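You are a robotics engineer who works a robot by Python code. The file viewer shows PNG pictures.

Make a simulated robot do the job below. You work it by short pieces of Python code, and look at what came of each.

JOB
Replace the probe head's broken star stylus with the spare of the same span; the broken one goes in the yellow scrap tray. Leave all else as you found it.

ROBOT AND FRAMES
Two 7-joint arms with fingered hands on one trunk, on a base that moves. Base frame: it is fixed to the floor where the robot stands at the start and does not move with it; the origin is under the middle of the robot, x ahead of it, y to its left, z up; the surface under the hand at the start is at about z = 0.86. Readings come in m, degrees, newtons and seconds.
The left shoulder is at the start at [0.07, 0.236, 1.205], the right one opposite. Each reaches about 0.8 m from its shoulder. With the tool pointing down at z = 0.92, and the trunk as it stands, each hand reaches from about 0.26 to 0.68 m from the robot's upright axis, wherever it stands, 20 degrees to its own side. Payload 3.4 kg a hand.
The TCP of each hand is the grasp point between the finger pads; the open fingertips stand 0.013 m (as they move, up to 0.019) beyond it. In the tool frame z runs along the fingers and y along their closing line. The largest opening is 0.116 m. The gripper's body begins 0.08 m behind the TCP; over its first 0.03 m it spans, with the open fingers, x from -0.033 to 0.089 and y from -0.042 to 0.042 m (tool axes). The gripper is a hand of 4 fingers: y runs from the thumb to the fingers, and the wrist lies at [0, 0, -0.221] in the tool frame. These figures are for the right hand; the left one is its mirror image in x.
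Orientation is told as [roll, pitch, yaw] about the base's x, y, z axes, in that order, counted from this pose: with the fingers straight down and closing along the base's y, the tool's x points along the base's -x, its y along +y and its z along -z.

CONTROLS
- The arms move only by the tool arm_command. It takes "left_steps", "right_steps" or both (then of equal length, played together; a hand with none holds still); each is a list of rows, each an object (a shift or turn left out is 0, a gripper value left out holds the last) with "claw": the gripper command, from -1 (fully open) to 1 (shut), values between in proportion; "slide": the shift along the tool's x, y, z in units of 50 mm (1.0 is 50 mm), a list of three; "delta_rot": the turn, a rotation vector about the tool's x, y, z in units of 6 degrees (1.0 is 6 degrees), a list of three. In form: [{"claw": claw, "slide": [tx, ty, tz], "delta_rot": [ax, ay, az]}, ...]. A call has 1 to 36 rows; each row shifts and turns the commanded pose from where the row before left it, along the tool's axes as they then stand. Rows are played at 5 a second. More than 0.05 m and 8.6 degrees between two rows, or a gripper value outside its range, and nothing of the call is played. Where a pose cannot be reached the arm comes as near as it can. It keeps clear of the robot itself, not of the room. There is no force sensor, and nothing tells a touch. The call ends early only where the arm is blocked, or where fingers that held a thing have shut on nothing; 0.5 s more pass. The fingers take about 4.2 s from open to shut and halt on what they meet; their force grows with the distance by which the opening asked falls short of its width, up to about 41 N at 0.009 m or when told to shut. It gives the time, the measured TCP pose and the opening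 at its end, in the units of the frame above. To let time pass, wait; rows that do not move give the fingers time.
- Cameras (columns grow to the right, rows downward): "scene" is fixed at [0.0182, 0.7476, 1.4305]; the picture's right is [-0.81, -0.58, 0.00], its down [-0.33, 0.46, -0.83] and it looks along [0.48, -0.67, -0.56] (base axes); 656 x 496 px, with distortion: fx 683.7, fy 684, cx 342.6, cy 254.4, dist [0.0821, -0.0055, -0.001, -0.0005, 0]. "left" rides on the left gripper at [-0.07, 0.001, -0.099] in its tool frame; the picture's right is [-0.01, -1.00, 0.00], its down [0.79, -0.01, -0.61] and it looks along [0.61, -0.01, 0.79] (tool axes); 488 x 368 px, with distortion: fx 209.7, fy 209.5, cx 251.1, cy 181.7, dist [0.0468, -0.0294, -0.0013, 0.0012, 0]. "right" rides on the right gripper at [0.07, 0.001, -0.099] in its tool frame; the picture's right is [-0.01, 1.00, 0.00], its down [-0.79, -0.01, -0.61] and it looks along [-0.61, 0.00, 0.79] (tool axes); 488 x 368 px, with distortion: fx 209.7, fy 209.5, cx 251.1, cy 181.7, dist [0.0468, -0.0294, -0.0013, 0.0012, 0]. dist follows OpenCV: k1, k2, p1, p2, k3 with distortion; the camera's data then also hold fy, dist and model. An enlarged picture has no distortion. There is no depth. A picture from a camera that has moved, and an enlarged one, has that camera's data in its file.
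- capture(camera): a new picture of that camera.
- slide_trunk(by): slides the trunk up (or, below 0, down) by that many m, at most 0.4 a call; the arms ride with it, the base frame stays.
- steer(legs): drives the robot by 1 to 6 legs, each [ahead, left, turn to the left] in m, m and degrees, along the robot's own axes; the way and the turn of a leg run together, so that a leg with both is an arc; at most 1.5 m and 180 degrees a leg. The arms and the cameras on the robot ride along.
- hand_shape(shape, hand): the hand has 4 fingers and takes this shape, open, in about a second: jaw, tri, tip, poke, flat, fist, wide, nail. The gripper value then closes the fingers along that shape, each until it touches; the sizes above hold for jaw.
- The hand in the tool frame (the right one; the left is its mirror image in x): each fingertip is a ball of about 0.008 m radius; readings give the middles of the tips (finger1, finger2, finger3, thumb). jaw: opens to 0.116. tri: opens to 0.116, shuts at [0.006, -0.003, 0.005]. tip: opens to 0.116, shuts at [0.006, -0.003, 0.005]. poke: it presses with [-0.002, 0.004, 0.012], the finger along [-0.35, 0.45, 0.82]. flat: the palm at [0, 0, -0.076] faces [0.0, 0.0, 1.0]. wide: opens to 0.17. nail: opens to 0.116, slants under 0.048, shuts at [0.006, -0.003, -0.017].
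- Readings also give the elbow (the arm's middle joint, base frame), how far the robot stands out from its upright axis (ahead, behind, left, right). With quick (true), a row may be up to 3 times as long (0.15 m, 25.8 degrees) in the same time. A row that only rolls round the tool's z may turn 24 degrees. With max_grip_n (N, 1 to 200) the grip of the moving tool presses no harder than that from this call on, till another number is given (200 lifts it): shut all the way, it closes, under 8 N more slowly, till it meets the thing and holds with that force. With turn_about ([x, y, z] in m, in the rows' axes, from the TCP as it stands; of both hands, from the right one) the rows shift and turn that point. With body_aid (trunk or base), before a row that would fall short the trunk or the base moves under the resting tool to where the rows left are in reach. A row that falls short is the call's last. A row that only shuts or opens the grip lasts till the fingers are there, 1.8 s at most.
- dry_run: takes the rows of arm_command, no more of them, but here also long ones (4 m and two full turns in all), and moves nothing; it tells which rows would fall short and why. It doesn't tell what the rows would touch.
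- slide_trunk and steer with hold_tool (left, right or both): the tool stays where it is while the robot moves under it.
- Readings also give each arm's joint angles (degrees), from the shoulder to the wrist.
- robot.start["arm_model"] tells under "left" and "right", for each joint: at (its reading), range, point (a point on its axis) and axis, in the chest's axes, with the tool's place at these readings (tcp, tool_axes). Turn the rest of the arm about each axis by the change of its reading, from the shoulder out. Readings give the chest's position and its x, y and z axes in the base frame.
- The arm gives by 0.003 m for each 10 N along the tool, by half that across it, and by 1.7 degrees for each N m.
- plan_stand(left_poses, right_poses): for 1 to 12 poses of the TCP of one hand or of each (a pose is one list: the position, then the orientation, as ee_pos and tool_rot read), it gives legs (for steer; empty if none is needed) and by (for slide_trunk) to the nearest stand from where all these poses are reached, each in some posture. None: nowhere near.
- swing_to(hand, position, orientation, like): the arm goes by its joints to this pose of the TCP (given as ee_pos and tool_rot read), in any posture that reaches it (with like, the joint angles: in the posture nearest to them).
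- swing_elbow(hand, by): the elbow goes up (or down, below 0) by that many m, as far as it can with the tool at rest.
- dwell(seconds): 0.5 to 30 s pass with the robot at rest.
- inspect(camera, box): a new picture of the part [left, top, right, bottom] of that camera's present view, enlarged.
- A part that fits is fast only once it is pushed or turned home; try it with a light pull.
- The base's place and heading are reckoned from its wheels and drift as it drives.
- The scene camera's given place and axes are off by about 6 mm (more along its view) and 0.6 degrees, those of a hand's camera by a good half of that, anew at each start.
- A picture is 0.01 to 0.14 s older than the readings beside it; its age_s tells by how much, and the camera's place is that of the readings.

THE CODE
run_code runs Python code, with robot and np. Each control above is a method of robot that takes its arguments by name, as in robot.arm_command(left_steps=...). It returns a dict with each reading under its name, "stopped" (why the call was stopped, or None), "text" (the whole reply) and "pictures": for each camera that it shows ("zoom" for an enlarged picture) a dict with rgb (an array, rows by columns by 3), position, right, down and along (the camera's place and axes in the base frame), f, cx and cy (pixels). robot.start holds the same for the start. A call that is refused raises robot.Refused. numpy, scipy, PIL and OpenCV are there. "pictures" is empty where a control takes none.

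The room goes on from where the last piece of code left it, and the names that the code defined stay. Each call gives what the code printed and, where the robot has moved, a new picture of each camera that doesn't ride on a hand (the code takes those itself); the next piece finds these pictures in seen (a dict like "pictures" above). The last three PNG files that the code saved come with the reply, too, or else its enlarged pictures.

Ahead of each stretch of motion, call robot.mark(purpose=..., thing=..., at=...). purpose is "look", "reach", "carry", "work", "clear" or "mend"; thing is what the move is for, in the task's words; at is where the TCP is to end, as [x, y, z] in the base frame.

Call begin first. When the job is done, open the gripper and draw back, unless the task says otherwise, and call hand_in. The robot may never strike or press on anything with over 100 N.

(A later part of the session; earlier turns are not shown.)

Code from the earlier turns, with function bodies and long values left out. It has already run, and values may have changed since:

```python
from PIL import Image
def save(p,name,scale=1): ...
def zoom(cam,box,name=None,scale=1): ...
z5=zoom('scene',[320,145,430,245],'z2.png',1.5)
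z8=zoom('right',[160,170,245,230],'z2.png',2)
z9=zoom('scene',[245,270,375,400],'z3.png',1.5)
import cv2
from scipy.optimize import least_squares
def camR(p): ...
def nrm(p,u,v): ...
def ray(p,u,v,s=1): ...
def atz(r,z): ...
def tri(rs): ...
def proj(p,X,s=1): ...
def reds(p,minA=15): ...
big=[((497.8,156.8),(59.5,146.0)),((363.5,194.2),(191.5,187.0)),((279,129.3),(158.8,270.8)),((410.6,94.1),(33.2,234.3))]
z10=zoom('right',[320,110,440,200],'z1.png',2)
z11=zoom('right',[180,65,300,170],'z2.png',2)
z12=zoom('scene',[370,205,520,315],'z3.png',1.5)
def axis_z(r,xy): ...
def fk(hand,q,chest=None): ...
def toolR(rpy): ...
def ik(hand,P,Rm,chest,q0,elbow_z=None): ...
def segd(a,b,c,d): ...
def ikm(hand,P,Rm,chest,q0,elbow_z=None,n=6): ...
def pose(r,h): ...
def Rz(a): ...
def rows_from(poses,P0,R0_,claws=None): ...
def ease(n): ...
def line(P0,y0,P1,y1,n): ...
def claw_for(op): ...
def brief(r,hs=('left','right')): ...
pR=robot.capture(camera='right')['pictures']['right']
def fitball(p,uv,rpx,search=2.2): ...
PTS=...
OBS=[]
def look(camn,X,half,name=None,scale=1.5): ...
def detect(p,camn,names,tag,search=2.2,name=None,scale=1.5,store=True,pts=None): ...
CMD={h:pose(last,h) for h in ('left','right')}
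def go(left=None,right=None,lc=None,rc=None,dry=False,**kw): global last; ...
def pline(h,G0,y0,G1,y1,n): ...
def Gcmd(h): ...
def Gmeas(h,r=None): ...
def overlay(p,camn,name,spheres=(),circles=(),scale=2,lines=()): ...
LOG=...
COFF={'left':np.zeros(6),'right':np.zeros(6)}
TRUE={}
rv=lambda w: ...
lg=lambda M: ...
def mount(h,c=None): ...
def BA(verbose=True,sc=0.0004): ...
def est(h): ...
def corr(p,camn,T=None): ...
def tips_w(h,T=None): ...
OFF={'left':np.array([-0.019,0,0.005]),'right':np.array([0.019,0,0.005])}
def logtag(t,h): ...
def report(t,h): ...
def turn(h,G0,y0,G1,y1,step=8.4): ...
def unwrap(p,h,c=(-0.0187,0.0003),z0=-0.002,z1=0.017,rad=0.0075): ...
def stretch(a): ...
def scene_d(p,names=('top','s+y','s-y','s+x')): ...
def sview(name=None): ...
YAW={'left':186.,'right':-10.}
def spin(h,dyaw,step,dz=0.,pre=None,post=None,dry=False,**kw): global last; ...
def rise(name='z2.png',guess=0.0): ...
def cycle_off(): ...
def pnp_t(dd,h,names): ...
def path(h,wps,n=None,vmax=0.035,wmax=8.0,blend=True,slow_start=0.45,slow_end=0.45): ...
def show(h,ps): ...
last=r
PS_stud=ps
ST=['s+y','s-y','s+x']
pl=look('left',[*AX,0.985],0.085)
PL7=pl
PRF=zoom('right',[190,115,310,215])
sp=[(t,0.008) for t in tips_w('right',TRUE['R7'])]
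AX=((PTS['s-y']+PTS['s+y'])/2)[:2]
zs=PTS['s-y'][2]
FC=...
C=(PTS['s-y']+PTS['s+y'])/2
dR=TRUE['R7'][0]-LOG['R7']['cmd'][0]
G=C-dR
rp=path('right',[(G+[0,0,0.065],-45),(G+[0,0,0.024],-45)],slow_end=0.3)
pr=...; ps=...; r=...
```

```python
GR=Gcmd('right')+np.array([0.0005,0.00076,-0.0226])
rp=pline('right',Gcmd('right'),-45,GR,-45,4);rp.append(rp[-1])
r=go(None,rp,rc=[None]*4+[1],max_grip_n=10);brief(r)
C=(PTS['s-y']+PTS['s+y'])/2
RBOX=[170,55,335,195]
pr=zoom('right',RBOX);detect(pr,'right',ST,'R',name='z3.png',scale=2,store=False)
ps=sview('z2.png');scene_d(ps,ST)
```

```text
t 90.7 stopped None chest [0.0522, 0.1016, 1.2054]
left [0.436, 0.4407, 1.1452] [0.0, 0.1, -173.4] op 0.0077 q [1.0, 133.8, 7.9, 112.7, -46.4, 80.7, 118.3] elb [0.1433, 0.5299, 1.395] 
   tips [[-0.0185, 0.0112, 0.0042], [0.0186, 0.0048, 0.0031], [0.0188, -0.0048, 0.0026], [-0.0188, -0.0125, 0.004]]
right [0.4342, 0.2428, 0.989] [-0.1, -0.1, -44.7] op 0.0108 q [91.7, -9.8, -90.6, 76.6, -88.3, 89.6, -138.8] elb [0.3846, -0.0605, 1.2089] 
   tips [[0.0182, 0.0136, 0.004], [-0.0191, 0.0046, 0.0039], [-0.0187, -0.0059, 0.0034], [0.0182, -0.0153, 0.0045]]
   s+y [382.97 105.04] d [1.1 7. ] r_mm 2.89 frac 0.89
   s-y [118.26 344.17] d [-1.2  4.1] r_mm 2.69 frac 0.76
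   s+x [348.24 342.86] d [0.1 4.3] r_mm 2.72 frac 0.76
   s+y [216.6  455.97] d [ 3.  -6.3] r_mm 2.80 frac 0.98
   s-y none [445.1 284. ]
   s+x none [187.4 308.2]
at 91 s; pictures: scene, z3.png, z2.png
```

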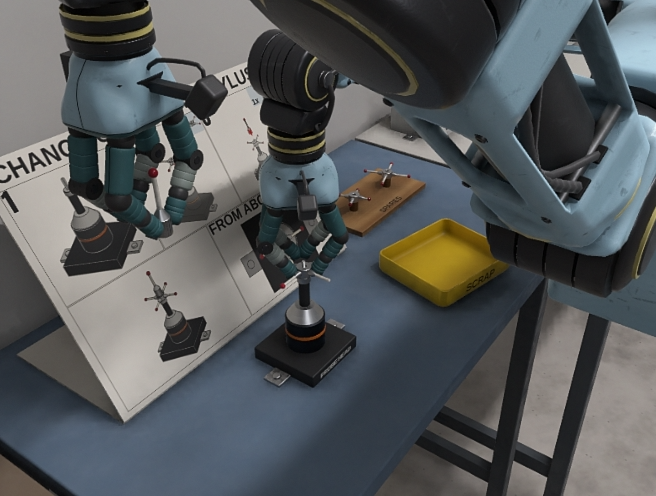

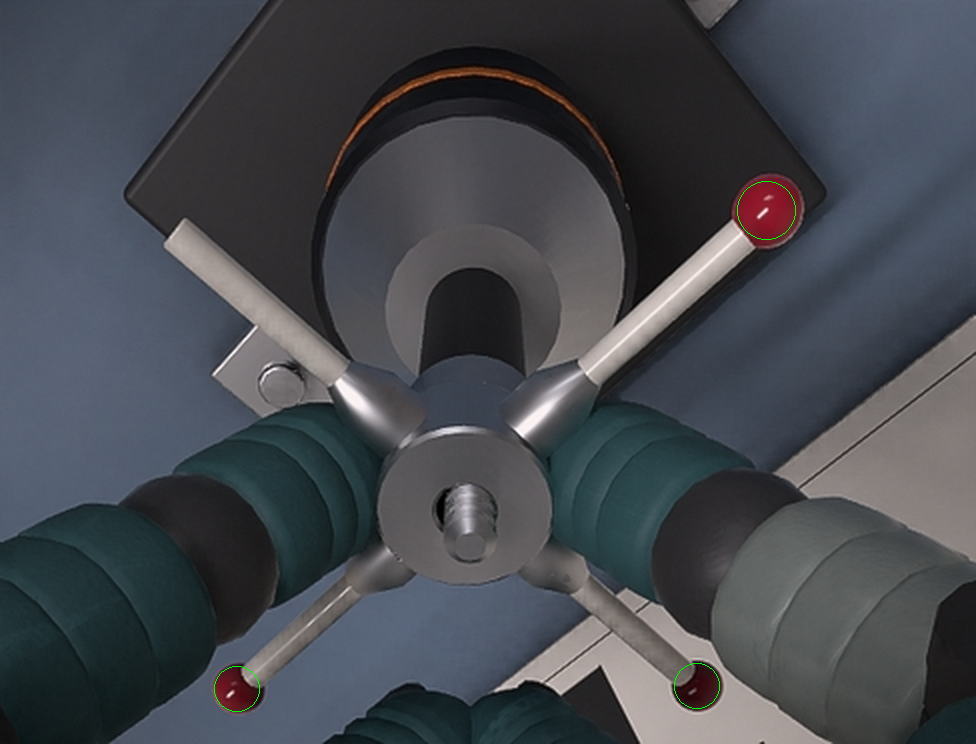

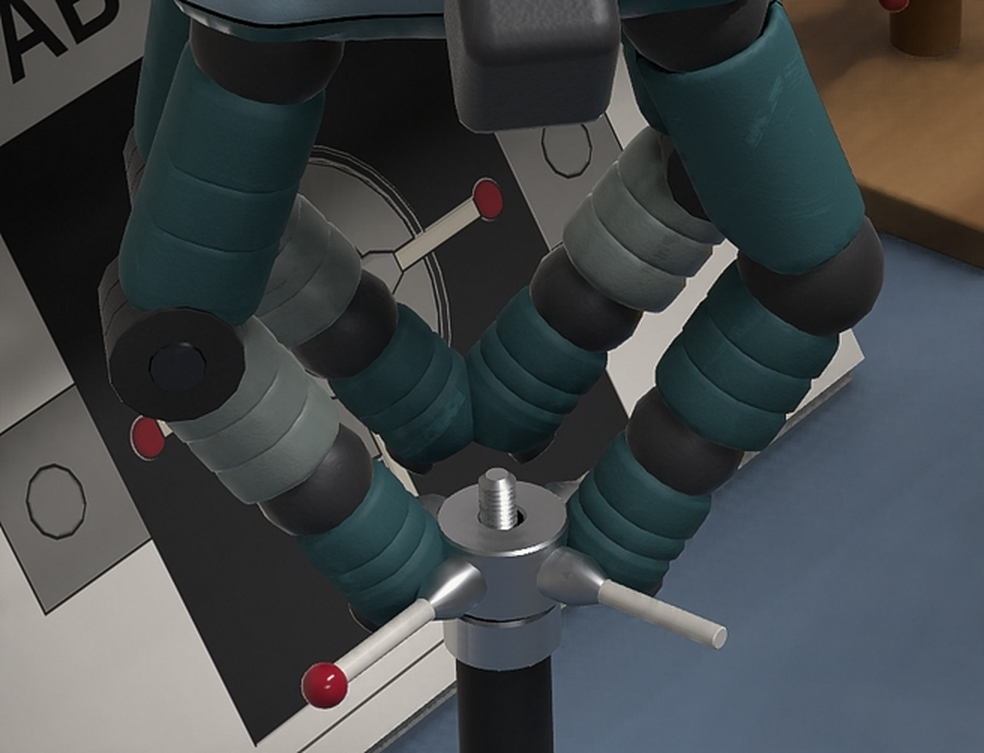

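```python
STAR_OLD_IN_HAND=pr
cR1=corr(pR,'right',TRUE['R1']);c12=corr(z12,'scene');c9=corr(z9,'scene');c5=corr(z5,'scene')
T0=pose(robot.start,'right');c10=corr(z10,'right',T0);c11=corr(z11,'right',T0);c8=corr(z8,'right',T0)
print('base bot',tri([ray(c9,513,684,1.5),ray(c10,598,112,2)]),tri([ray(c9,759,441,1.5),ray(c10,228,116,2)]))
print('base top',tri([ray(c9,513,622,1.5),ray(c10,632,142,2)]),tri([ray(c9,759,383,1.5),ray(c10,252,145,2)]))
Q=[]
for a,b in [((928,325),(215,122)),((490,585),(818,255)),((64,325),(692,680)),((500,101),(184,590))]:
    Q.append(tri([ray(c12,*a,1.5),ray(c11,*b,2)])[0])
Q=np.array(Q);print(Q,Q.mean(0))
SPB=np.array([tri([ray(c5,*a),ray(c8,*b)])[0] for a,b in big]);print(SPB,SPB.mean(0))
print('tray outer bottom', axis_z(ray(c12,484,686,1.5),atz(ray(c12,490,586,1.5),Q[:,2].mean())[:2]))
g=Gcmd('right');TR=np.array([0.370,0.003,0.879])
up=[(g+[0.0003,0.0003,z]-toolR([0,0,-45])@OFF['right'],toolR([0,0,-45])) for z in (0.003,0.009,0.017,0.027)]
sv=CMD['right'];CMD['right']=up[-1]
rp=up+path('right',[(g+[0,0,0.065],-45),([TR[0],TR[1],1.03],-80),(TR,-80)],slow_start=0.45,slow_end=0.25);CMD['right']=sv
show('right',rp);go(None,rp,dry=True)
```

```text
base bot (array([0.3756, 0.3002, 0.8612]), [0.0005008350529221837, 0.00050083505292206]) (array([0.3757, 0.2119, 0.8615]), [0.00033132823436246746, 0.0003313282343625906])
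base top (array([0.376 , 0.2994, 0.8776]), [0.0007060110405634443, 0.0007060110405636473]) (array([0.3762, 0.2117, 0.8775]), [0.00035687069412064824, 0.00035687069412053716])
[[ 0.291  -0.0588  0.8878]
 [ 0.3226  0.0827  0.8896]
 [ 0.4402  0.0568  0.8925]
 [ 0.4098 -0.0846  0.8909]] [ 0.3659 -0.001   0.8902]
[[ 0.5219 -0.1634  0.8954]
 [ 0.5449 -0.1152  0.8949]
 [ 0.5934 -0.1378  0.8951]
 [ 0.5704 -0.1862  0.8955]] [ 0.5576 -0.1506  0.8952]
tray outer bottom [0.3216 0.0832 0.8649]
[[  0.422    0.2565   0.9867 -45.    ]
 [  0.422    0.2565   0.9927 -45.    ]
 [  0.422    0.2565   1.0007 -45.    ]
 [  0.422    0.2565   1.0107 -45.    ]
 [  0.4218   0.2559   1.0258 -45.0698]
 [  0.417    0.2329   1.0407 -48.2237]
 [  0.4103   0.2002   1.0425 -52.7434]
 [  0.4036   0.1674   1.0417 -57.2747]
 [  0.3969   0.1347   1.0397 -61.8013]
 [  0.3902   0.102    1.0363 -66.3108]
 [  0.3837   0.07     1.0294 -70.7434]
 [  0.3775   0.0397   1.0167 -74.9283]
 [  0.3727   0.0162   0.994  -78.1802]
 [  0.3705   0.0055   0.9626 -79.6488]
 [  0.37     0.0031   0.9292 -79.9859]
 [  0.37     0.003    0.9041 -80.    ]
 [  0.37     0.003    0.8874 -80.    ]
 [  0.37     0.003    0.879  -80.    ]]
every row is in reach
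right fingertips at the last pose, as now bent (base frame): [[0.383, 0.004, 0.88], [0.381, -0.035, 0.88], [0.37, -0.037, 0.881], [0.354, -0.001, 0.88]]
at 91 s; pictures: scene
```

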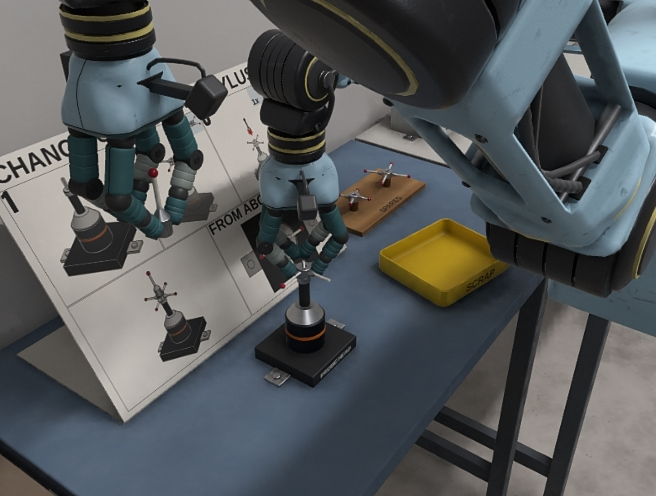

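```python
TR=np.array([0.367,0.004,0.880])
sv=CMD['right'];CMD['right']=up[-1]
rp=up+path('right',[(g+[0,0,0.065],-45),([TR[0],TR[1],1.02],-80),(TR,-80)],slow_start=0.45,slow_end=0.25);CMD['right']=sv
robot.mark(purpose='carry',thing='broken star stylus to the yellow scrap tray',at=rp[-1][0].tolist())
r=go(None,rp);YAW['right']=-80.;brief(r)
pR9=robot.capture(camera='right')['pictures']['right'];save(pR9,'r.png',2)
ps=look('scene',TR,0.08,'z1.png')
PS_bare=sview('z2.png')
```

```text
t 94.8 stopped None chest [0.0527, 0.0996, 1.2049]
left [0.4358, 0.4406, 1.1454] [0.0, 0.1, -173.4] op 0.0077 q [1.1, 133.7, 7.7, 112.5, -46.4, 80.8, 118.0] elb [0.1434, 0.5299, 1.3966] 
   tips [[-0.0185, 0.0112, 0.0042], [0.0186, 0.0048, 0.0031], [0.0188, -0.0048, 0.0026], [-0.0188, -0.0125, 0.004]]
right [0.3685, -0.0152, 0.8844] [0.0, -0.1, -79.8] op 0.0106 q [81.0, 45.8, -102.2, 131.3, -107.3, 80.4, -102.5] elb [0.3268, -0.3125, 1.1659] 
   tips [[0.0182, 0.0136, 0.004], [-0.0191, 0.0046, 0.0039], [-0.0187, -0.0059, 0.0034], [0.0182, -0.0153, 0.0045]]
at 95 s; pictures: scene, r.png, z1.png, z2.png
```

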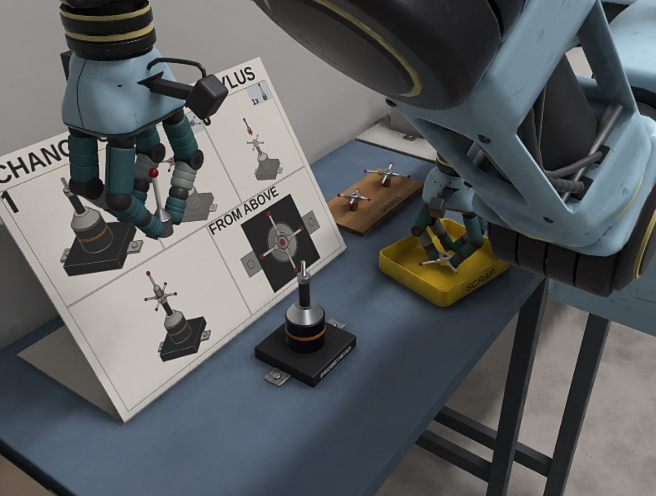

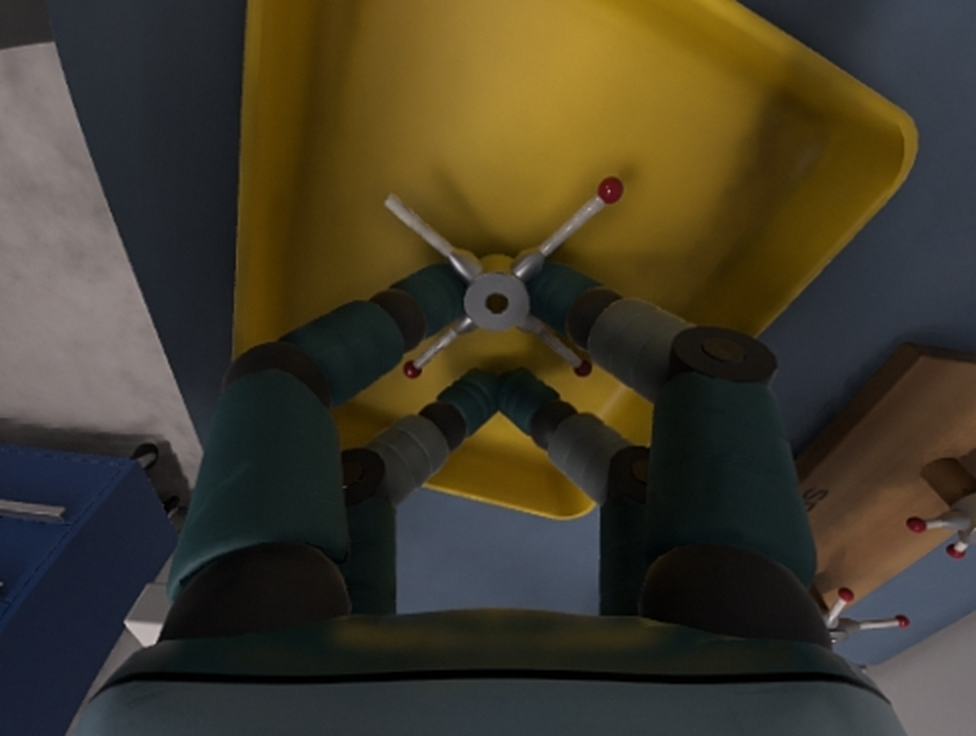

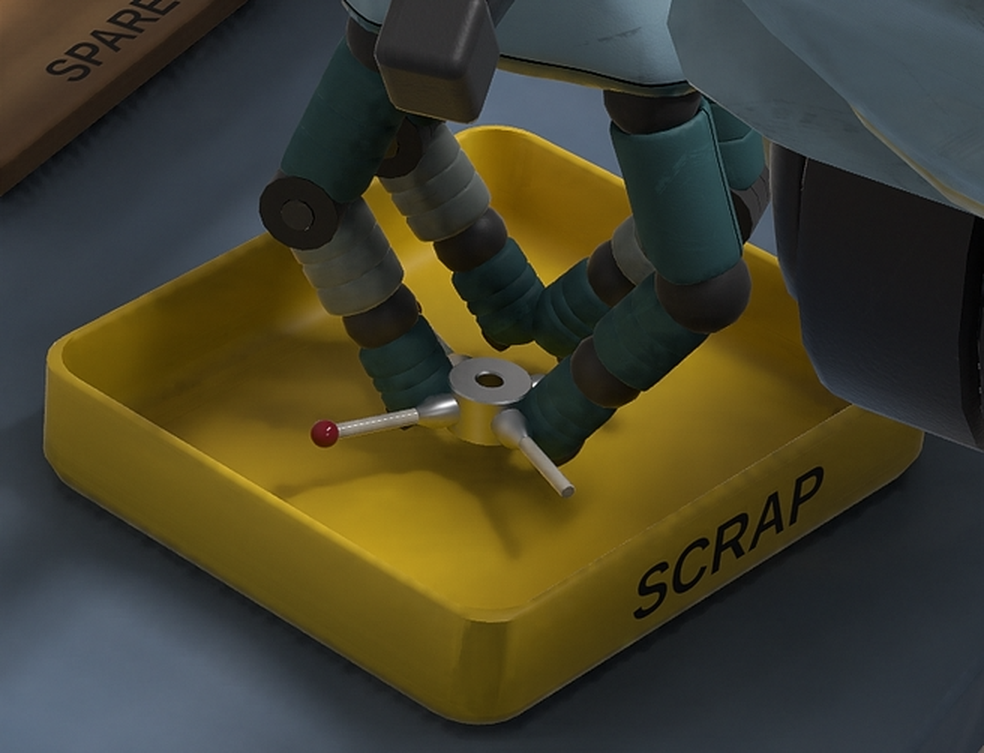

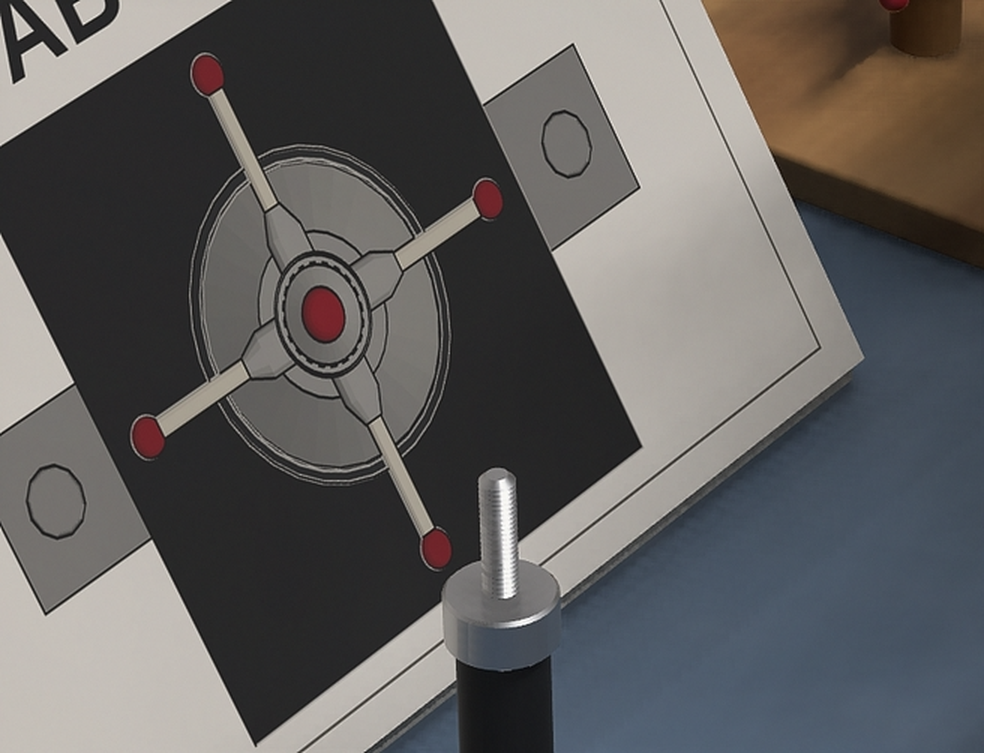

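```python
c9r=corr(pR9,'right');c5=corr(z5,'scene')
a=tri([ray(c5,363.5,194.2),ray(c9r,846,595,2)]);b=tri([ray(c5,279,129.3),ray(c9r,903,621,2)]);print(a,b)
g=Gcmd('right');g2=g-[0,0,0.0045]
rp=pline('right',g,-80,g2,-80,2);rp.append(rp[-1])
robot.mark(purpose='carry',thing='broken star stylus to the yellow scrap tray',at=rp[-1][0].tolist())
r=go(None,rp,rc=[None,None,claw_for(0.026)]);brief(r,['right'])
save(robot.capture(camera='right')['pictures']['right'],'z1.png',2)
SP=np.array([0.560,-0.152,0.892])
rp=path('right',[(g2+[0,0,0.10],-80),(SP+[0,0,0.10],-114.5),(SP+[0,0,0.045],-114.5)],slow_start=0.25,slow_end=0.3);show('right',rp)
if last['right_opening']>0.022 and go(None,rp,dry=True):
    robot.mark(purpose='reach',thing='spare star stylus of the same span',at=(rp[-1][0]-[0,0,0.045]).tolist())
    r=go(None,rp);YAW['right']=-114.5;brief(r,['right'])
    save(robot.capture(camera='right')['pictures']['right'],'r.png',2)
    ps=look('scene',SP+[0,0,0.02],0.07,'z2.png')
```

```text
(array([ 0.5443, -0.1138,  0.8957]), [0.00015581010059592088, 0.00015581010059588052]) (array([ 0.5927, -0.1361,  0.8957]), [0.00043188759066143886, 0.00043188759066159943])
t 96.4 stopped None chest [0.0527, 0.0997, 1.2049]
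right [0.3685, -0.0164, 0.8801] [0.0, 0.0, -79.8] op 0.0255 q [80.5, 45.8, -102.5, 131.0, -108.0, 80.0, -102.5] elb [0.3264, -0.3119, 1.1646] 
   tips [[0.0187, 0.0213, 0.0041], [-0.0182, 0.0208, 0.0051], [-0.0185, -0.0208, 0.0047], [0.0185, -0.0217, 0.0048]]
[[   0.367     0.004     0.8841  -80.    ]
 [   0.367     0.004     0.9014  -80.    ]
 [   0.3684    0.0029    0.9271  -80.2474]
 [   0.3809   -0.0072    0.9567  -82.4807]
 [   0.4048   -0.0265    0.9717  -86.754 ]
 [   0.4309   -0.0477    0.9792  -91.4288]
 [   0.4576   -0.0692    0.9832  -96.1897]
 [   0.4843   -0.0909    0.9852 -100.9766]
 [   0.5112   -0.1125    0.9856 -105.7703]
 [   0.5379   -0.1341    0.9827 -110.5438]
 [   0.5579   -0.1503    0.9677 -114.13  ]
 [   0.56     -0.152     0.9473 -114.5   ]
 [   0.56     -0.152     0.937  -114.5   ]]
every row is in reach
right fingertips at the last pose, as now bent (base frame): [[0.579, -0.162, 0.937], [0.563, -0.196, 0.937], [0.526, -0.179, 0.937], [0.54, -0.144, 0.937]]
t 99.5 stopped None chest [0.0534, 0.1017, 1.2048]
right [0.5506, -0.1715, 0.9426] [-0.1, 0.1, -114.4] op 0.026 q [86.9, 55.3, -92.8, 95.4, -92.3, 84.6, -115.4] elb [0.2996, -0.3441, 1.1931] 
   tips [[0.0187, 0.0213, 0.0041], [-0.0182, 0.0208, 0.0051], [-0.0189, -0.0206, 0.0047], [0.0185, -0.0217, 0.0048]]
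at 99 s; pictures: scene, z1.png, r.png, z2.png
```

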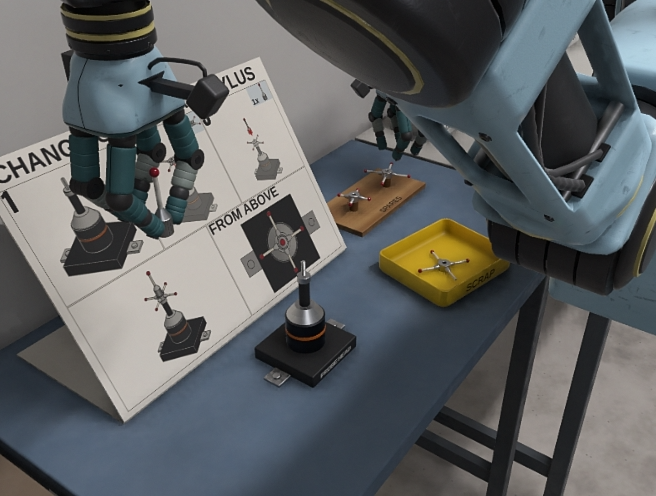

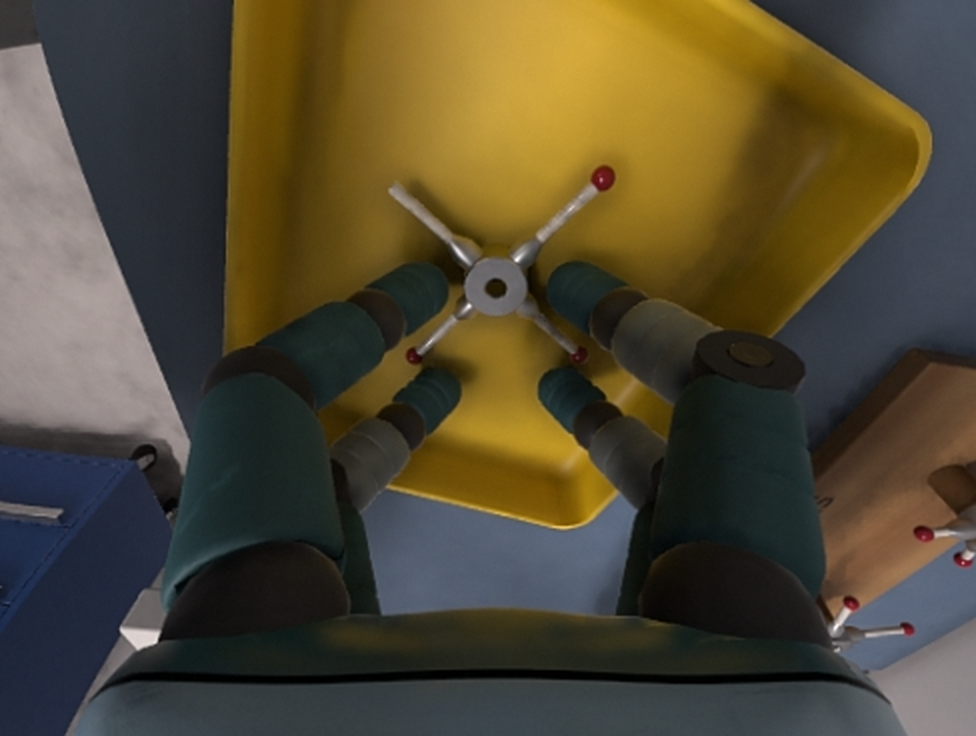

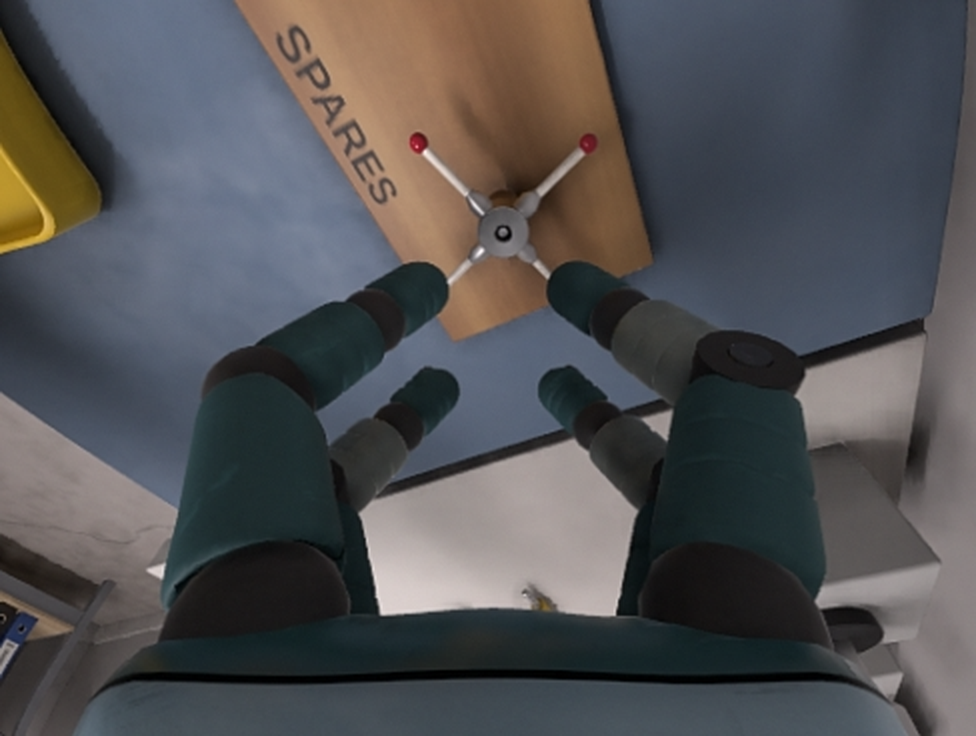

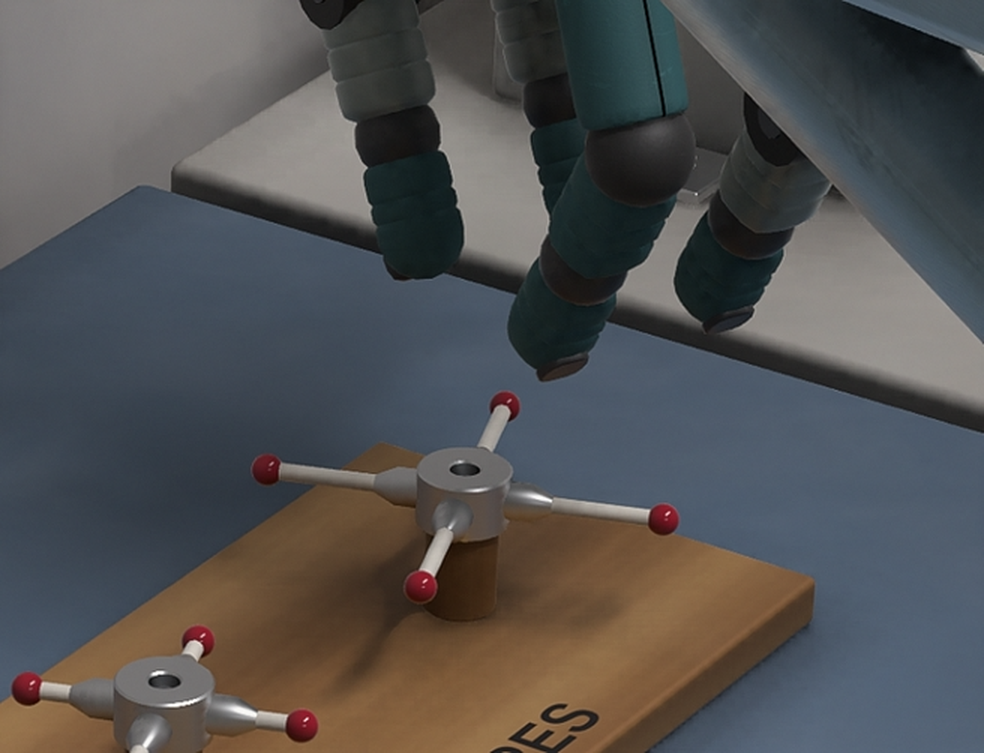

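```python
RS=np.linalg.norm(PTS['s-y']-PTS['s+y'])/2;print('old radius',RS)
def starpts(c,Rm,rad=None):
    rad=RS if rad is None else rad
    return {'b%d'%k:np.array(c)+Rm@(rad*np.array([np.cos(k*np.pi/2),np.sin(k*np.pi/2),0])) for k in range(4)}
sp0=starpts([0.5575,-0.150,0.8955],Rz(20))
pr=look('right',[0.5575,-0.150,0.8955],0.045);dr_=detect(pr,'right',['b0','b1'],'R',pts=sp0,store=False,name='z1.png',scale=2)
ds_=detect(ps,'scene',list(sp0),'S',pts=sp0,store=False)
cr=corr(pr,'right');cs=corr(ps,'scene')
X=[tri([ray(cr,*dr_[n]['uv']),ray(cs,*ds_[n]['uv'])]) for n in ('b0','b1')];print(X,'span',np.linalg.norm(X[0][0]-X[1][0])*2**.5)
def fitstar(views,c0,yaw0,level=False):
    def f(x):
        Rm=rv([x[3],x[4],0])@Rz(np.degrees(x[5]));P=starpts(x[:3],Rm);e=[]
        for c,dd,w in views:
            for n,b in dd.items():
                if b['frac']<0.5: continue
                v=camR(c).T@(P[n]-c['position']);e+=list((v/np.linalg.norm(v)-b['n'])/w)
        e+=list(x[3:5]/(1e-5 if level else 0.2))
        return e
    s=least_squares(f,np.r_[c0,0,0,np.radians(yaw0)],x_scale=1e-3);x=s.x
    print('star',x[:3],'tilt',np.degrees(x[3:5]).round(2),'yaw %.2f'%np.degrees(x[5]),'cost %.1f'%s.cost);return x
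xs=fitstar([(cr,dr_,3e-4)],[0.5575,-0.15,0.8955],20,True)
fitstar([(cs,ds_,1e-4)],[0.5575,-0.15,0.8955],20,True)
overlay(pr,'right','z1.png',[],[(xs[:3]+[0,0,0.005],0.009),(xs[:3]+[0,0,0.005],0.0031)])
print(Gcmd('right'),COFF['right'],Gmeas('right'))
```

```text
old radius 0.0380840872495287
   b0 [385.21  65.03] d [18. -1.] r_mm 2.84 frac 0.88
   b1 [127.16  64.21] d [23.3 -0.8] r_mm 2.84 frac 0.89
   b0 [177.73 312.31] d [ 0.7 -0.7] r_mm 2.74 frac 0.82
   b1 [280.6  390.42] d [ 0.6 -1. ] r_mm 2.89 frac 0.62
   b2 [442.16 345.41] d [-0.3 -1.1] r_mm 2.68 frac 0.91
   b3 [336.64 270.03] d [ 0.5 -1. ] r_mm 2.62 frac 0.69
[(array([ 0.5959, -0.1394,  0.8939]), [0.0011140208672108366, 0.0011140208672107785]), (array([ 0.5474, -0.117 ,  0.8934]), [0.0012206454320241684, 0.0012206454320241485])] span 0.07559326692283788
star [ 0.5612 -0.1521  0.8924] tilt [0. 0.] yaw 20.03 cost 0.0
star [ 0.5592 -0.153   0.894 ] tilt [-0.  0.] yaw 20.02 cost 0.7
[ 0.56  -0.152  0.937] [-0.0009 -0.0006 -0.     -0.     -0.0006  0.0026] [ 0.5581 -0.1545  0.9382]
at 99 s; pictures: z1.png
```

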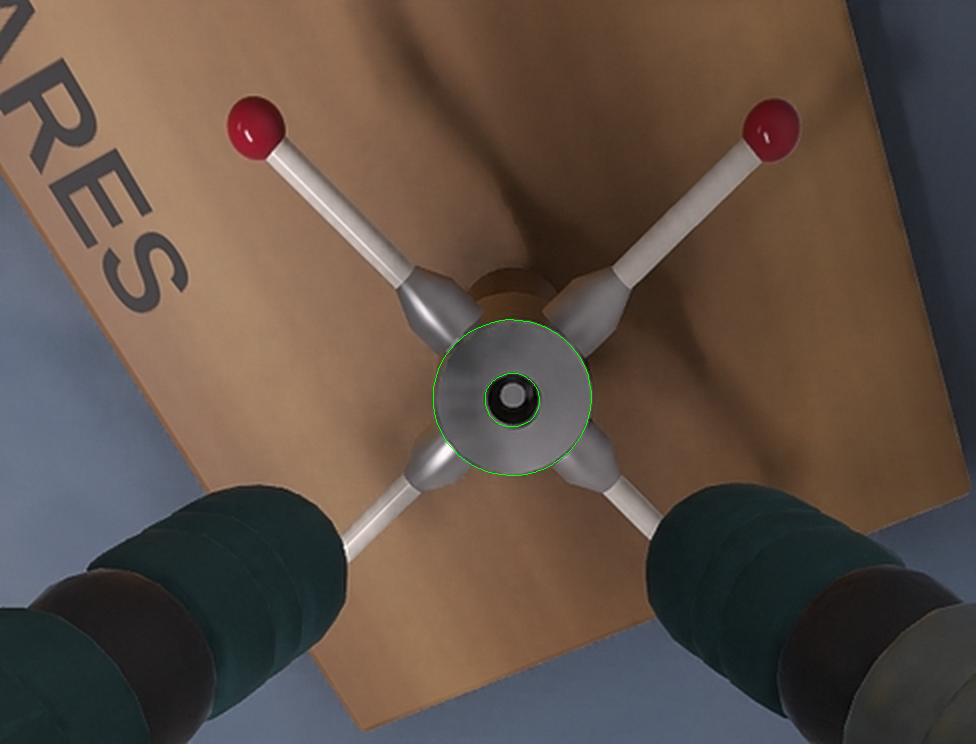

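```python
g=Gcmd('right');GS=g+np.array([0.0024,0.0003,-0.0446])
rp=path('right',[(GS+[0,0,0.025],-115.1),(GS,-115.1)],vmax=0.016,slow_start=0.5,slow_end=0.33);show('right',rp);rp.append(rp[-1])
robot.mark(purpose='reach',thing='spare star stylus of the same span',at=rp[-1][0].tolist())
r=go(None,rp,rc=[None]*(len(rp)-1)+[1],max_grip_n=10);YAW['right']=-115.1;brief(r,['right'])
RBOX=[165,70,335,200]
def star_in_hand(name='z1.png'):
    P,Rm=est('right');c=P+Rm@(OFF['right']+[0,0,-0.001]);y=YAW['right']+135
    pr=zoom('right',RBOX);d=detect(pr,'right',['b0','b1','b2','b3'],'R',pts=starpts(c,Rz(y)),store=False,name=name,scale=2)
    x=fitstar([(corr(pr,'right'),d,3e-4)],c,y);print('in tool',(Rm.T@(x[:3]-P)*1e3).round(2));return x,pr,d
x,_,_=star_in_hand()
ps=look('scene',SP+[0,0,0.02],0.07,'z2.png')
```

```text
[[   0.5608   -0.1519    0.9306 -114.695 ]
 [   0.562    -0.1517    0.9178 -115.0089]
 [   0.5624   -0.1517    0.9051 -115.0962]
 [   0.5624   -0.1517    0.8966 -115.1   ]
 [   0.5624   -0.1517    0.8924 -115.1   ]]
t 102.8 stopped None chest [0.0536, 0.1018, 1.2048]
right [0.5534, -0.1697, 0.8977] [0.0, 0.1, -114.7] op 0.0116 q [82.2, 53.6, -94.5, 92.4, -95.2, 79.4, -115.6] elb [0.3039, -0.3431, 1.1812] 
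   tips [[0.0183, 0.0134, 0.0032], [-0.019, 0.0055, 0.0045], [-0.0191, -0.0059, 0.0039], [0.0195, -0.015, 0.0038]]
   b0 [400.69  63.96] d [-2.2 -2.8] r_mm 2.94 frac 0.89
   b1 [69.83 66.78] d [-3.8 -1.9] r_mm 2.90 frac 0.88
   b2 [115.27 326.96] d [-2.6 -0.9] r_mm 2.64 frac 0.70
   b3 [365.4  325.72] d [-0.1 -0.6] r_mm 2.75 frac 0.64
star [ 0.5613 -0.1516  0.8938] tilt [-0.2  -0.31] yaw 20.12 cost 12.9
in tool [19.5  -0.42  3.59]
at 103 s; pictures: scene, z1.png, z2.png
```

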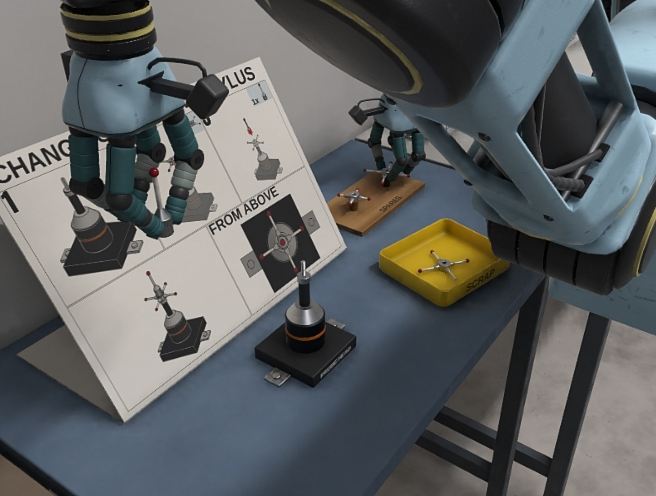

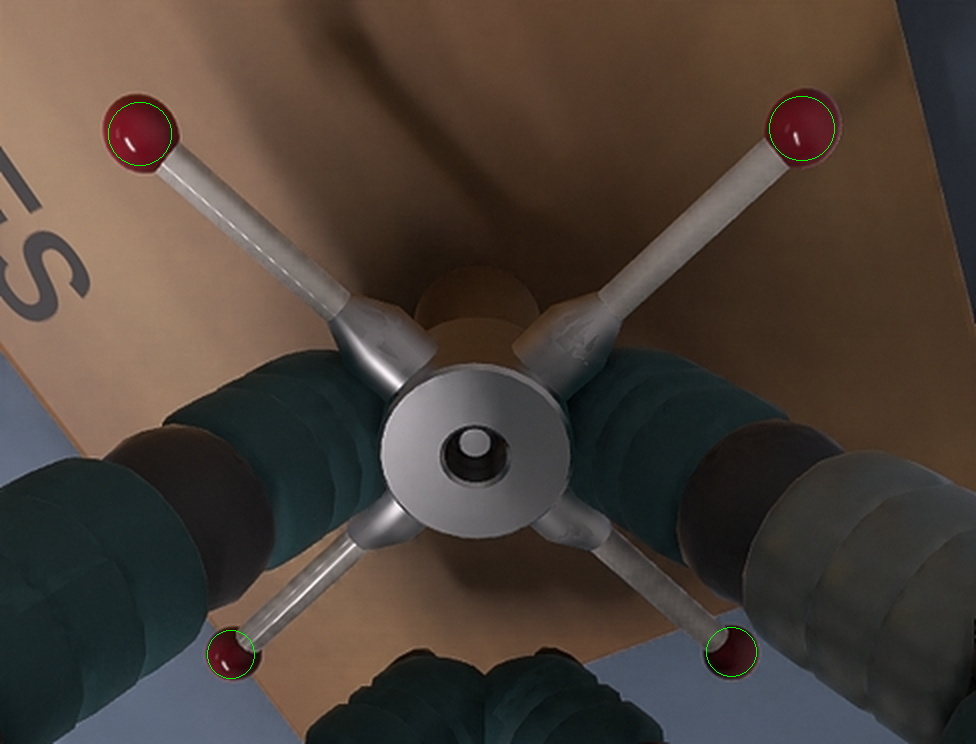

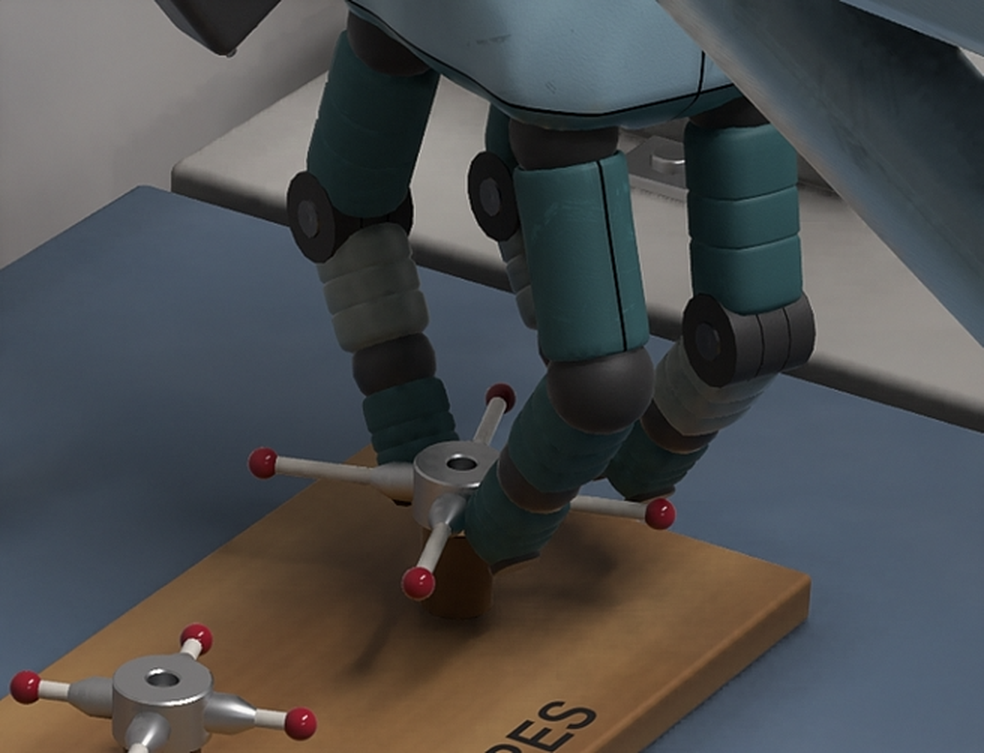

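```python
g=Gcmd('right');Ry=toolR([0,0,YAW['right']])
up=[(g+[0,0,z]-Ry@OFF['right'],Ry) for z in (0.004,0.012)]
HV=np.array([0.4223,0.2561,1.0065])
sv=CMD['right'];CMD['right']=up[-1]
rp=up+path('right',[(g+[0,0,0.09],-115.1),([0.44,-0.01,1.045],-85),(HV+[0,0,0.05],-45.2),(HV,-45.2)],slow_start=0.4,slow_end=0.2);CMD['right']=sv
show('right',rp)
if go(None,rp,dry=True):
    robot.mark(purpose='carry',thing='spare star stylus onto the probe head',at=(rp[-1][0]-[0,0,0.023]).tolist())
    r=go(None,rp);YAW['right']=-45.2;brief(r)
    x,pr,dR_=star_in_hand()
    ps=sview('z2.png');pl=look('left',[*AX,0.995],0.085,'z3.png',2)
```

```text
[[   0.5624   -0.1517    0.8964 -115.1   ]
 [   0.5624   -0.1517    0.9044 -115.1   ]
 [   0.5624   -0.1517    0.9179 -115.1   ]
 [   0.5615   -0.1507    0.9449 -114.8864]
 [   0.5517   -0.1393    0.9745 -112.4599]
 [   0.5334   -0.1181    0.9934 -107.9721]
 [   0.5132   -0.0947    1.0072 -103.0022]
 [   0.4926   -0.0703    1.0181  -97.8416]
 [   0.4747   -0.0431    1.0273  -92.5086]
 [   0.4602   -0.0134    1.0349  -87.0914]
 [   0.4491    0.018     1.0407  -81.6818]
 [   0.4408    0.0505    1.0452  -76.3381]
 [   0.4351    0.0836    1.0484  -71.0945]
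 [   0.4315    0.1172    1.0505  -65.9686]
 [   0.4293    0.151     1.0517  -60.9201]
 [   0.427     0.1848    1.0516  -55.8689]
 [   0.4248    0.2185    1.0494  -50.8297]
 [   0.4231    0.2444    1.0426  -46.9434]
 [   0.4223    0.2555    1.0268  -45.2891]
 [   0.4223    0.2561    1.0133  -45.2   ]
 [   0.4223    0.2561    1.0065  -45.2   ]]
every row is in reach
right fingertips at the last pose, as now bent (base frame): [[0.432, 0.265, 1.008], [0.452, 0.231, 1.008], [0.444, 0.224, 1.008], [0.411, 0.244, 1.008]]
t 107.7 stopped None chest [0.053, 0.1022, 1.2053]
left [0.4355, 0.4423, 1.1452] [0.0, 0.1, -173.4] op 0.0075 q [1.2, 134.2, 7.4, 112.8, -46.0, 80.4, 117.9] elb [0.1431, 0.5288, 1.3982] 
   tips [[-0.0199, 0.0105, 0.0043], [0.0186, 0.0048, 0.0031], [0.0188, -0.0048, 0.0026], [-0.0187, -0.0124, 0.0039]]
right [0.4346, 0.242, 1.0114] [0.2, -0.1, -45.2] op 0.0116 q [94.2, -9.6, -89.0, 76.7, -86.4, 91.2, -138.3] elb [0.3841, -0.0603, 1.2236] 
   tips [[0.0183, 0.0134, 0.0032], [-0.019, 0.0055, 0.0045], [-0.0191, -0.0059, 0.0039], [0.0195, -0.015, 0.0038]]
   b0 [400.82  63.63] d [-2.1 -3.1] r_mm 2.87 frac 0.90
   b1 [69.94 65.9 ] d [-3.6 -2.8] r_mm 2.82 frac 0.84
   b2 [115.12 327.13] d [-2.7 -0.6] r_mm 2.68 frac 0.75
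   b3 [365.06 326.13] d [-0.5 -0.2] r_mm 2.78 frac 0.74
star [0.4207 0.2556 1.0079] tilt [-0.   -0.51] yaw 89.94 cost 4.6
in tool [19.55 -0.43  3.57]
at 108 s; pictures: scene, z1.png, z2.png, z3.png
```

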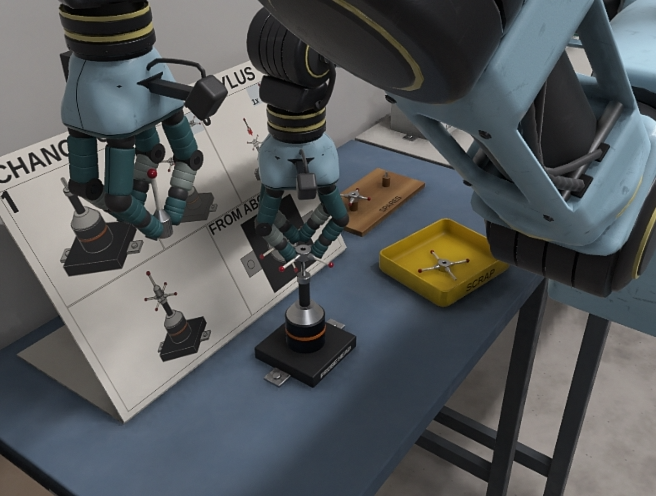

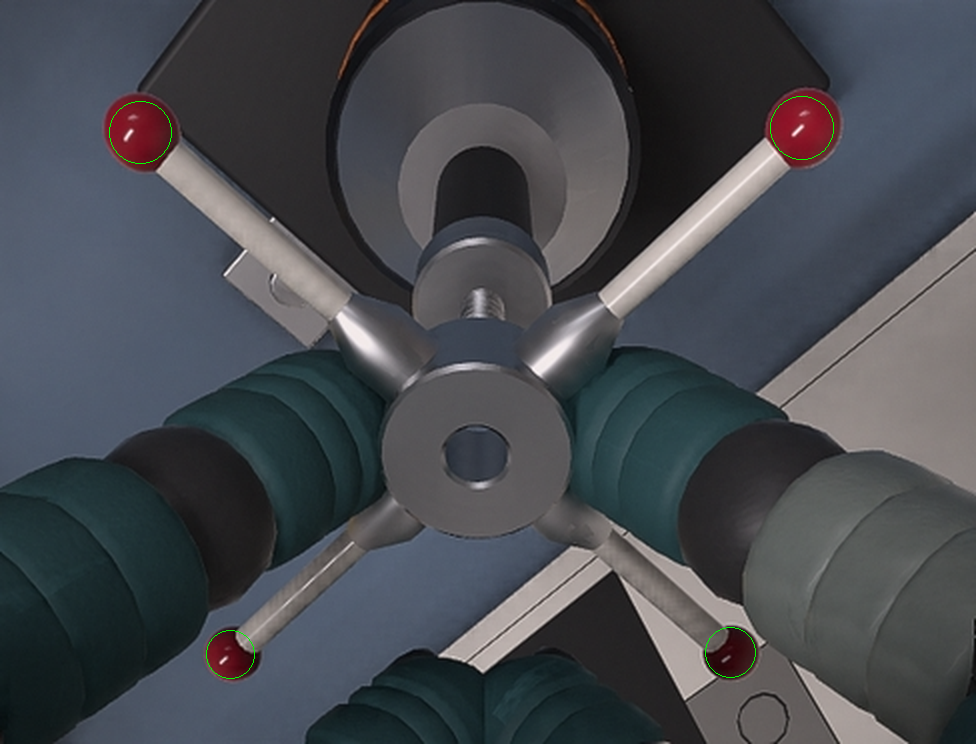

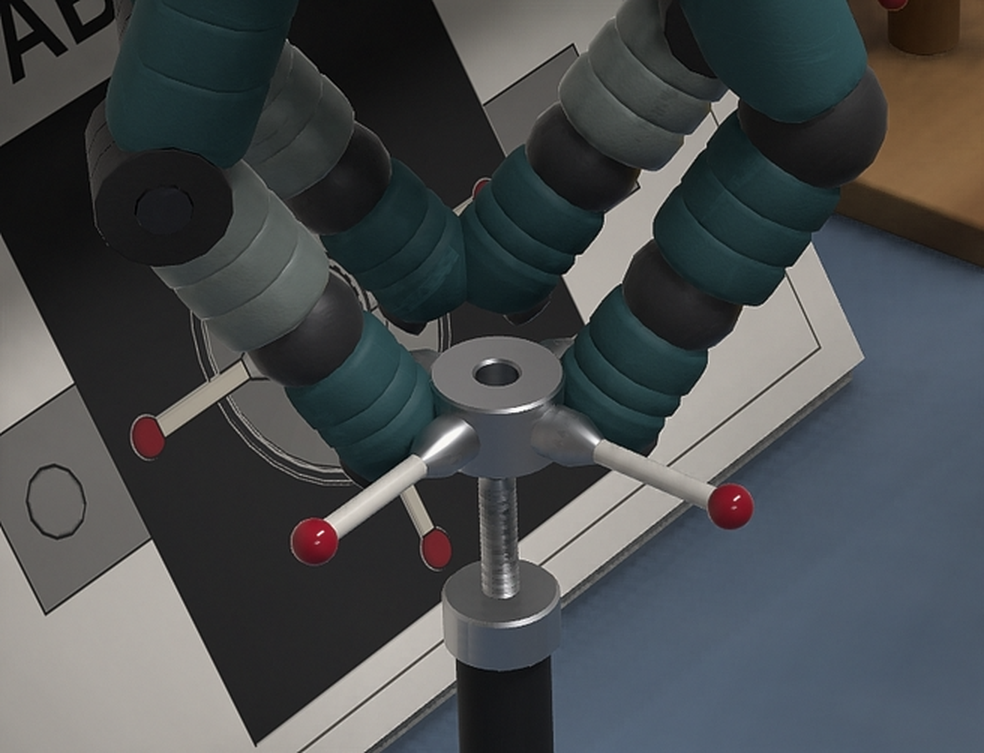

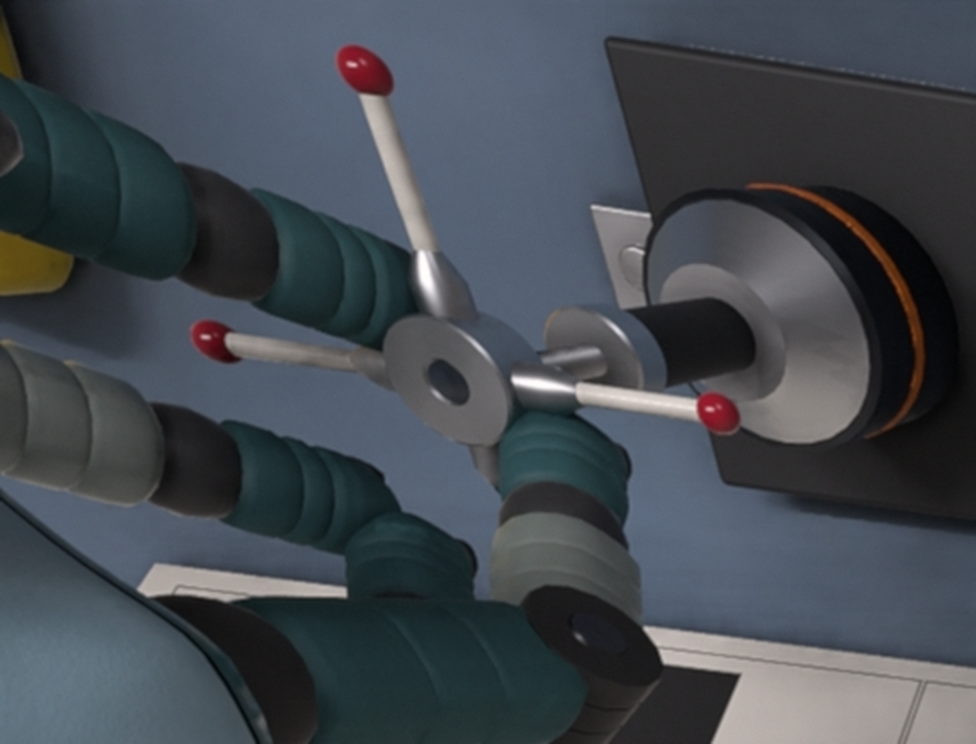

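```python
def warp_to(p,ref):
    s=ref['f']/p['f'];M=np.array([[s,0,ref['cx']-s*p['cx']],[0,s,ref['cy']-s*p['cy']]],np.float32)
    return cv2.warpAffine(p['rgb'],M,ref['rgb'].shape[1::-1],flags=cv2.INTER_CUBIC)
def shift_vs(p,ref,box):
    a=cv2.cvtColor(ref['rgb'],cv2.COLOR_RGB2GRAY).astype(np.float32);b=cv2.cvtColor(warp_to(p,ref),cv2.COLOR_RGB2GRAY).astype(np.float32)
    x0,y0,x1,y1=box;M=np.array([[1,0,x0],[0,1,y0]],np.float32)
    cc,M=cv2.findTransformECC(a[y0:y1,x0:x1],b,M,cv2.MOTION_TRANSLATION,(3,100,1e-6),None,3)
    return np.array([M[0,2]-x0,M[1,2]-y0])/ref['f'],cc
sh,cc=shift_vs(pl,PL7,(330,85,440,172));print(sh*PL7['f'],cc)
pl['T']=TRUE['L7'];pl2=dict(pl);pl2['cx']+=sh[0]*pl['f'];pl2['cy']+=sh[1]*pl['f']
C=(PTS['s-y']+PTS['s+y'])/2;print('axis',C,PTS['top'])
sp_=starpts(x[:3],Rz(90))
dS=detect(ps,'scene',['b0','b1'],'S',pts=sp_,store=False);dL=detect(pl2,'left',['b0','b1','b2'],'L',pts=sp_,store=False)
xx=fitstar([(corr(ps,'scene'),dS,1e-4),(corr(pl2,'left'),dL,3e-4)],x[:3],90);print('off axis mm',(xx[:3]-C)*1e3)
T=(est('right')[0]+xx[:3]-x[:3],est('right')[1]);pr['T']=T
overlay(pr,'right','z1.png',[],[(C+[0,0,-0.005],0.008),(C+[0,0,-0.005],0.0025),(xx[:3]+[0,0,0.005],0.0031)])
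overlay(pl2,'left','z3.png',[],[(C+[0,0,-0.005],0.008),(C+[0,0,-0.005],0.0025),(xx[:3]+[0,0,0.005],0.0031)])
overlay(ps,'scene','z2.png',[],[(C+[0,0,-0.005],0.008),(C+[0,0,-0.005],0.0025),(xx[:3]+[0,0,0.005],0.0031)],scale=4);Image.open('z2.png').crop((900,800,1800,1850)).save('z2.png')
```

```text
[-0.0829  1.5321] 0.9982116387696374
axis [0.4206 0.2554 0.9832] [0.4206 0.2554 1.0448]
   b0 [209.81 359.88] d [3.  1.3] r_mm 2.79 frac 0.94
   b1 [486.99 336.69] d [2.4 4.8] r_mm 2.77 frac 1.00
   b0 [358.14 205.72] d [-0.5 -1.9] r_mm 2.73 frac 1.00
   b1 [181.27  34.88] d [ 2.1 -1.8] r_mm 2.68 frac 0.90
   b2 [107.19 169.81] d [-0.7 -3. ] r_mm 2.57 frac 0.79
star [0.4201 0.2554 1.0075] tilt [ 0.14 -0.93] yaw 89.81 cost 2.5
off axis mm [-0.422  -0.0627 24.3649]
at 108 s; pictures: z1.png, z3.png, z2.png
```

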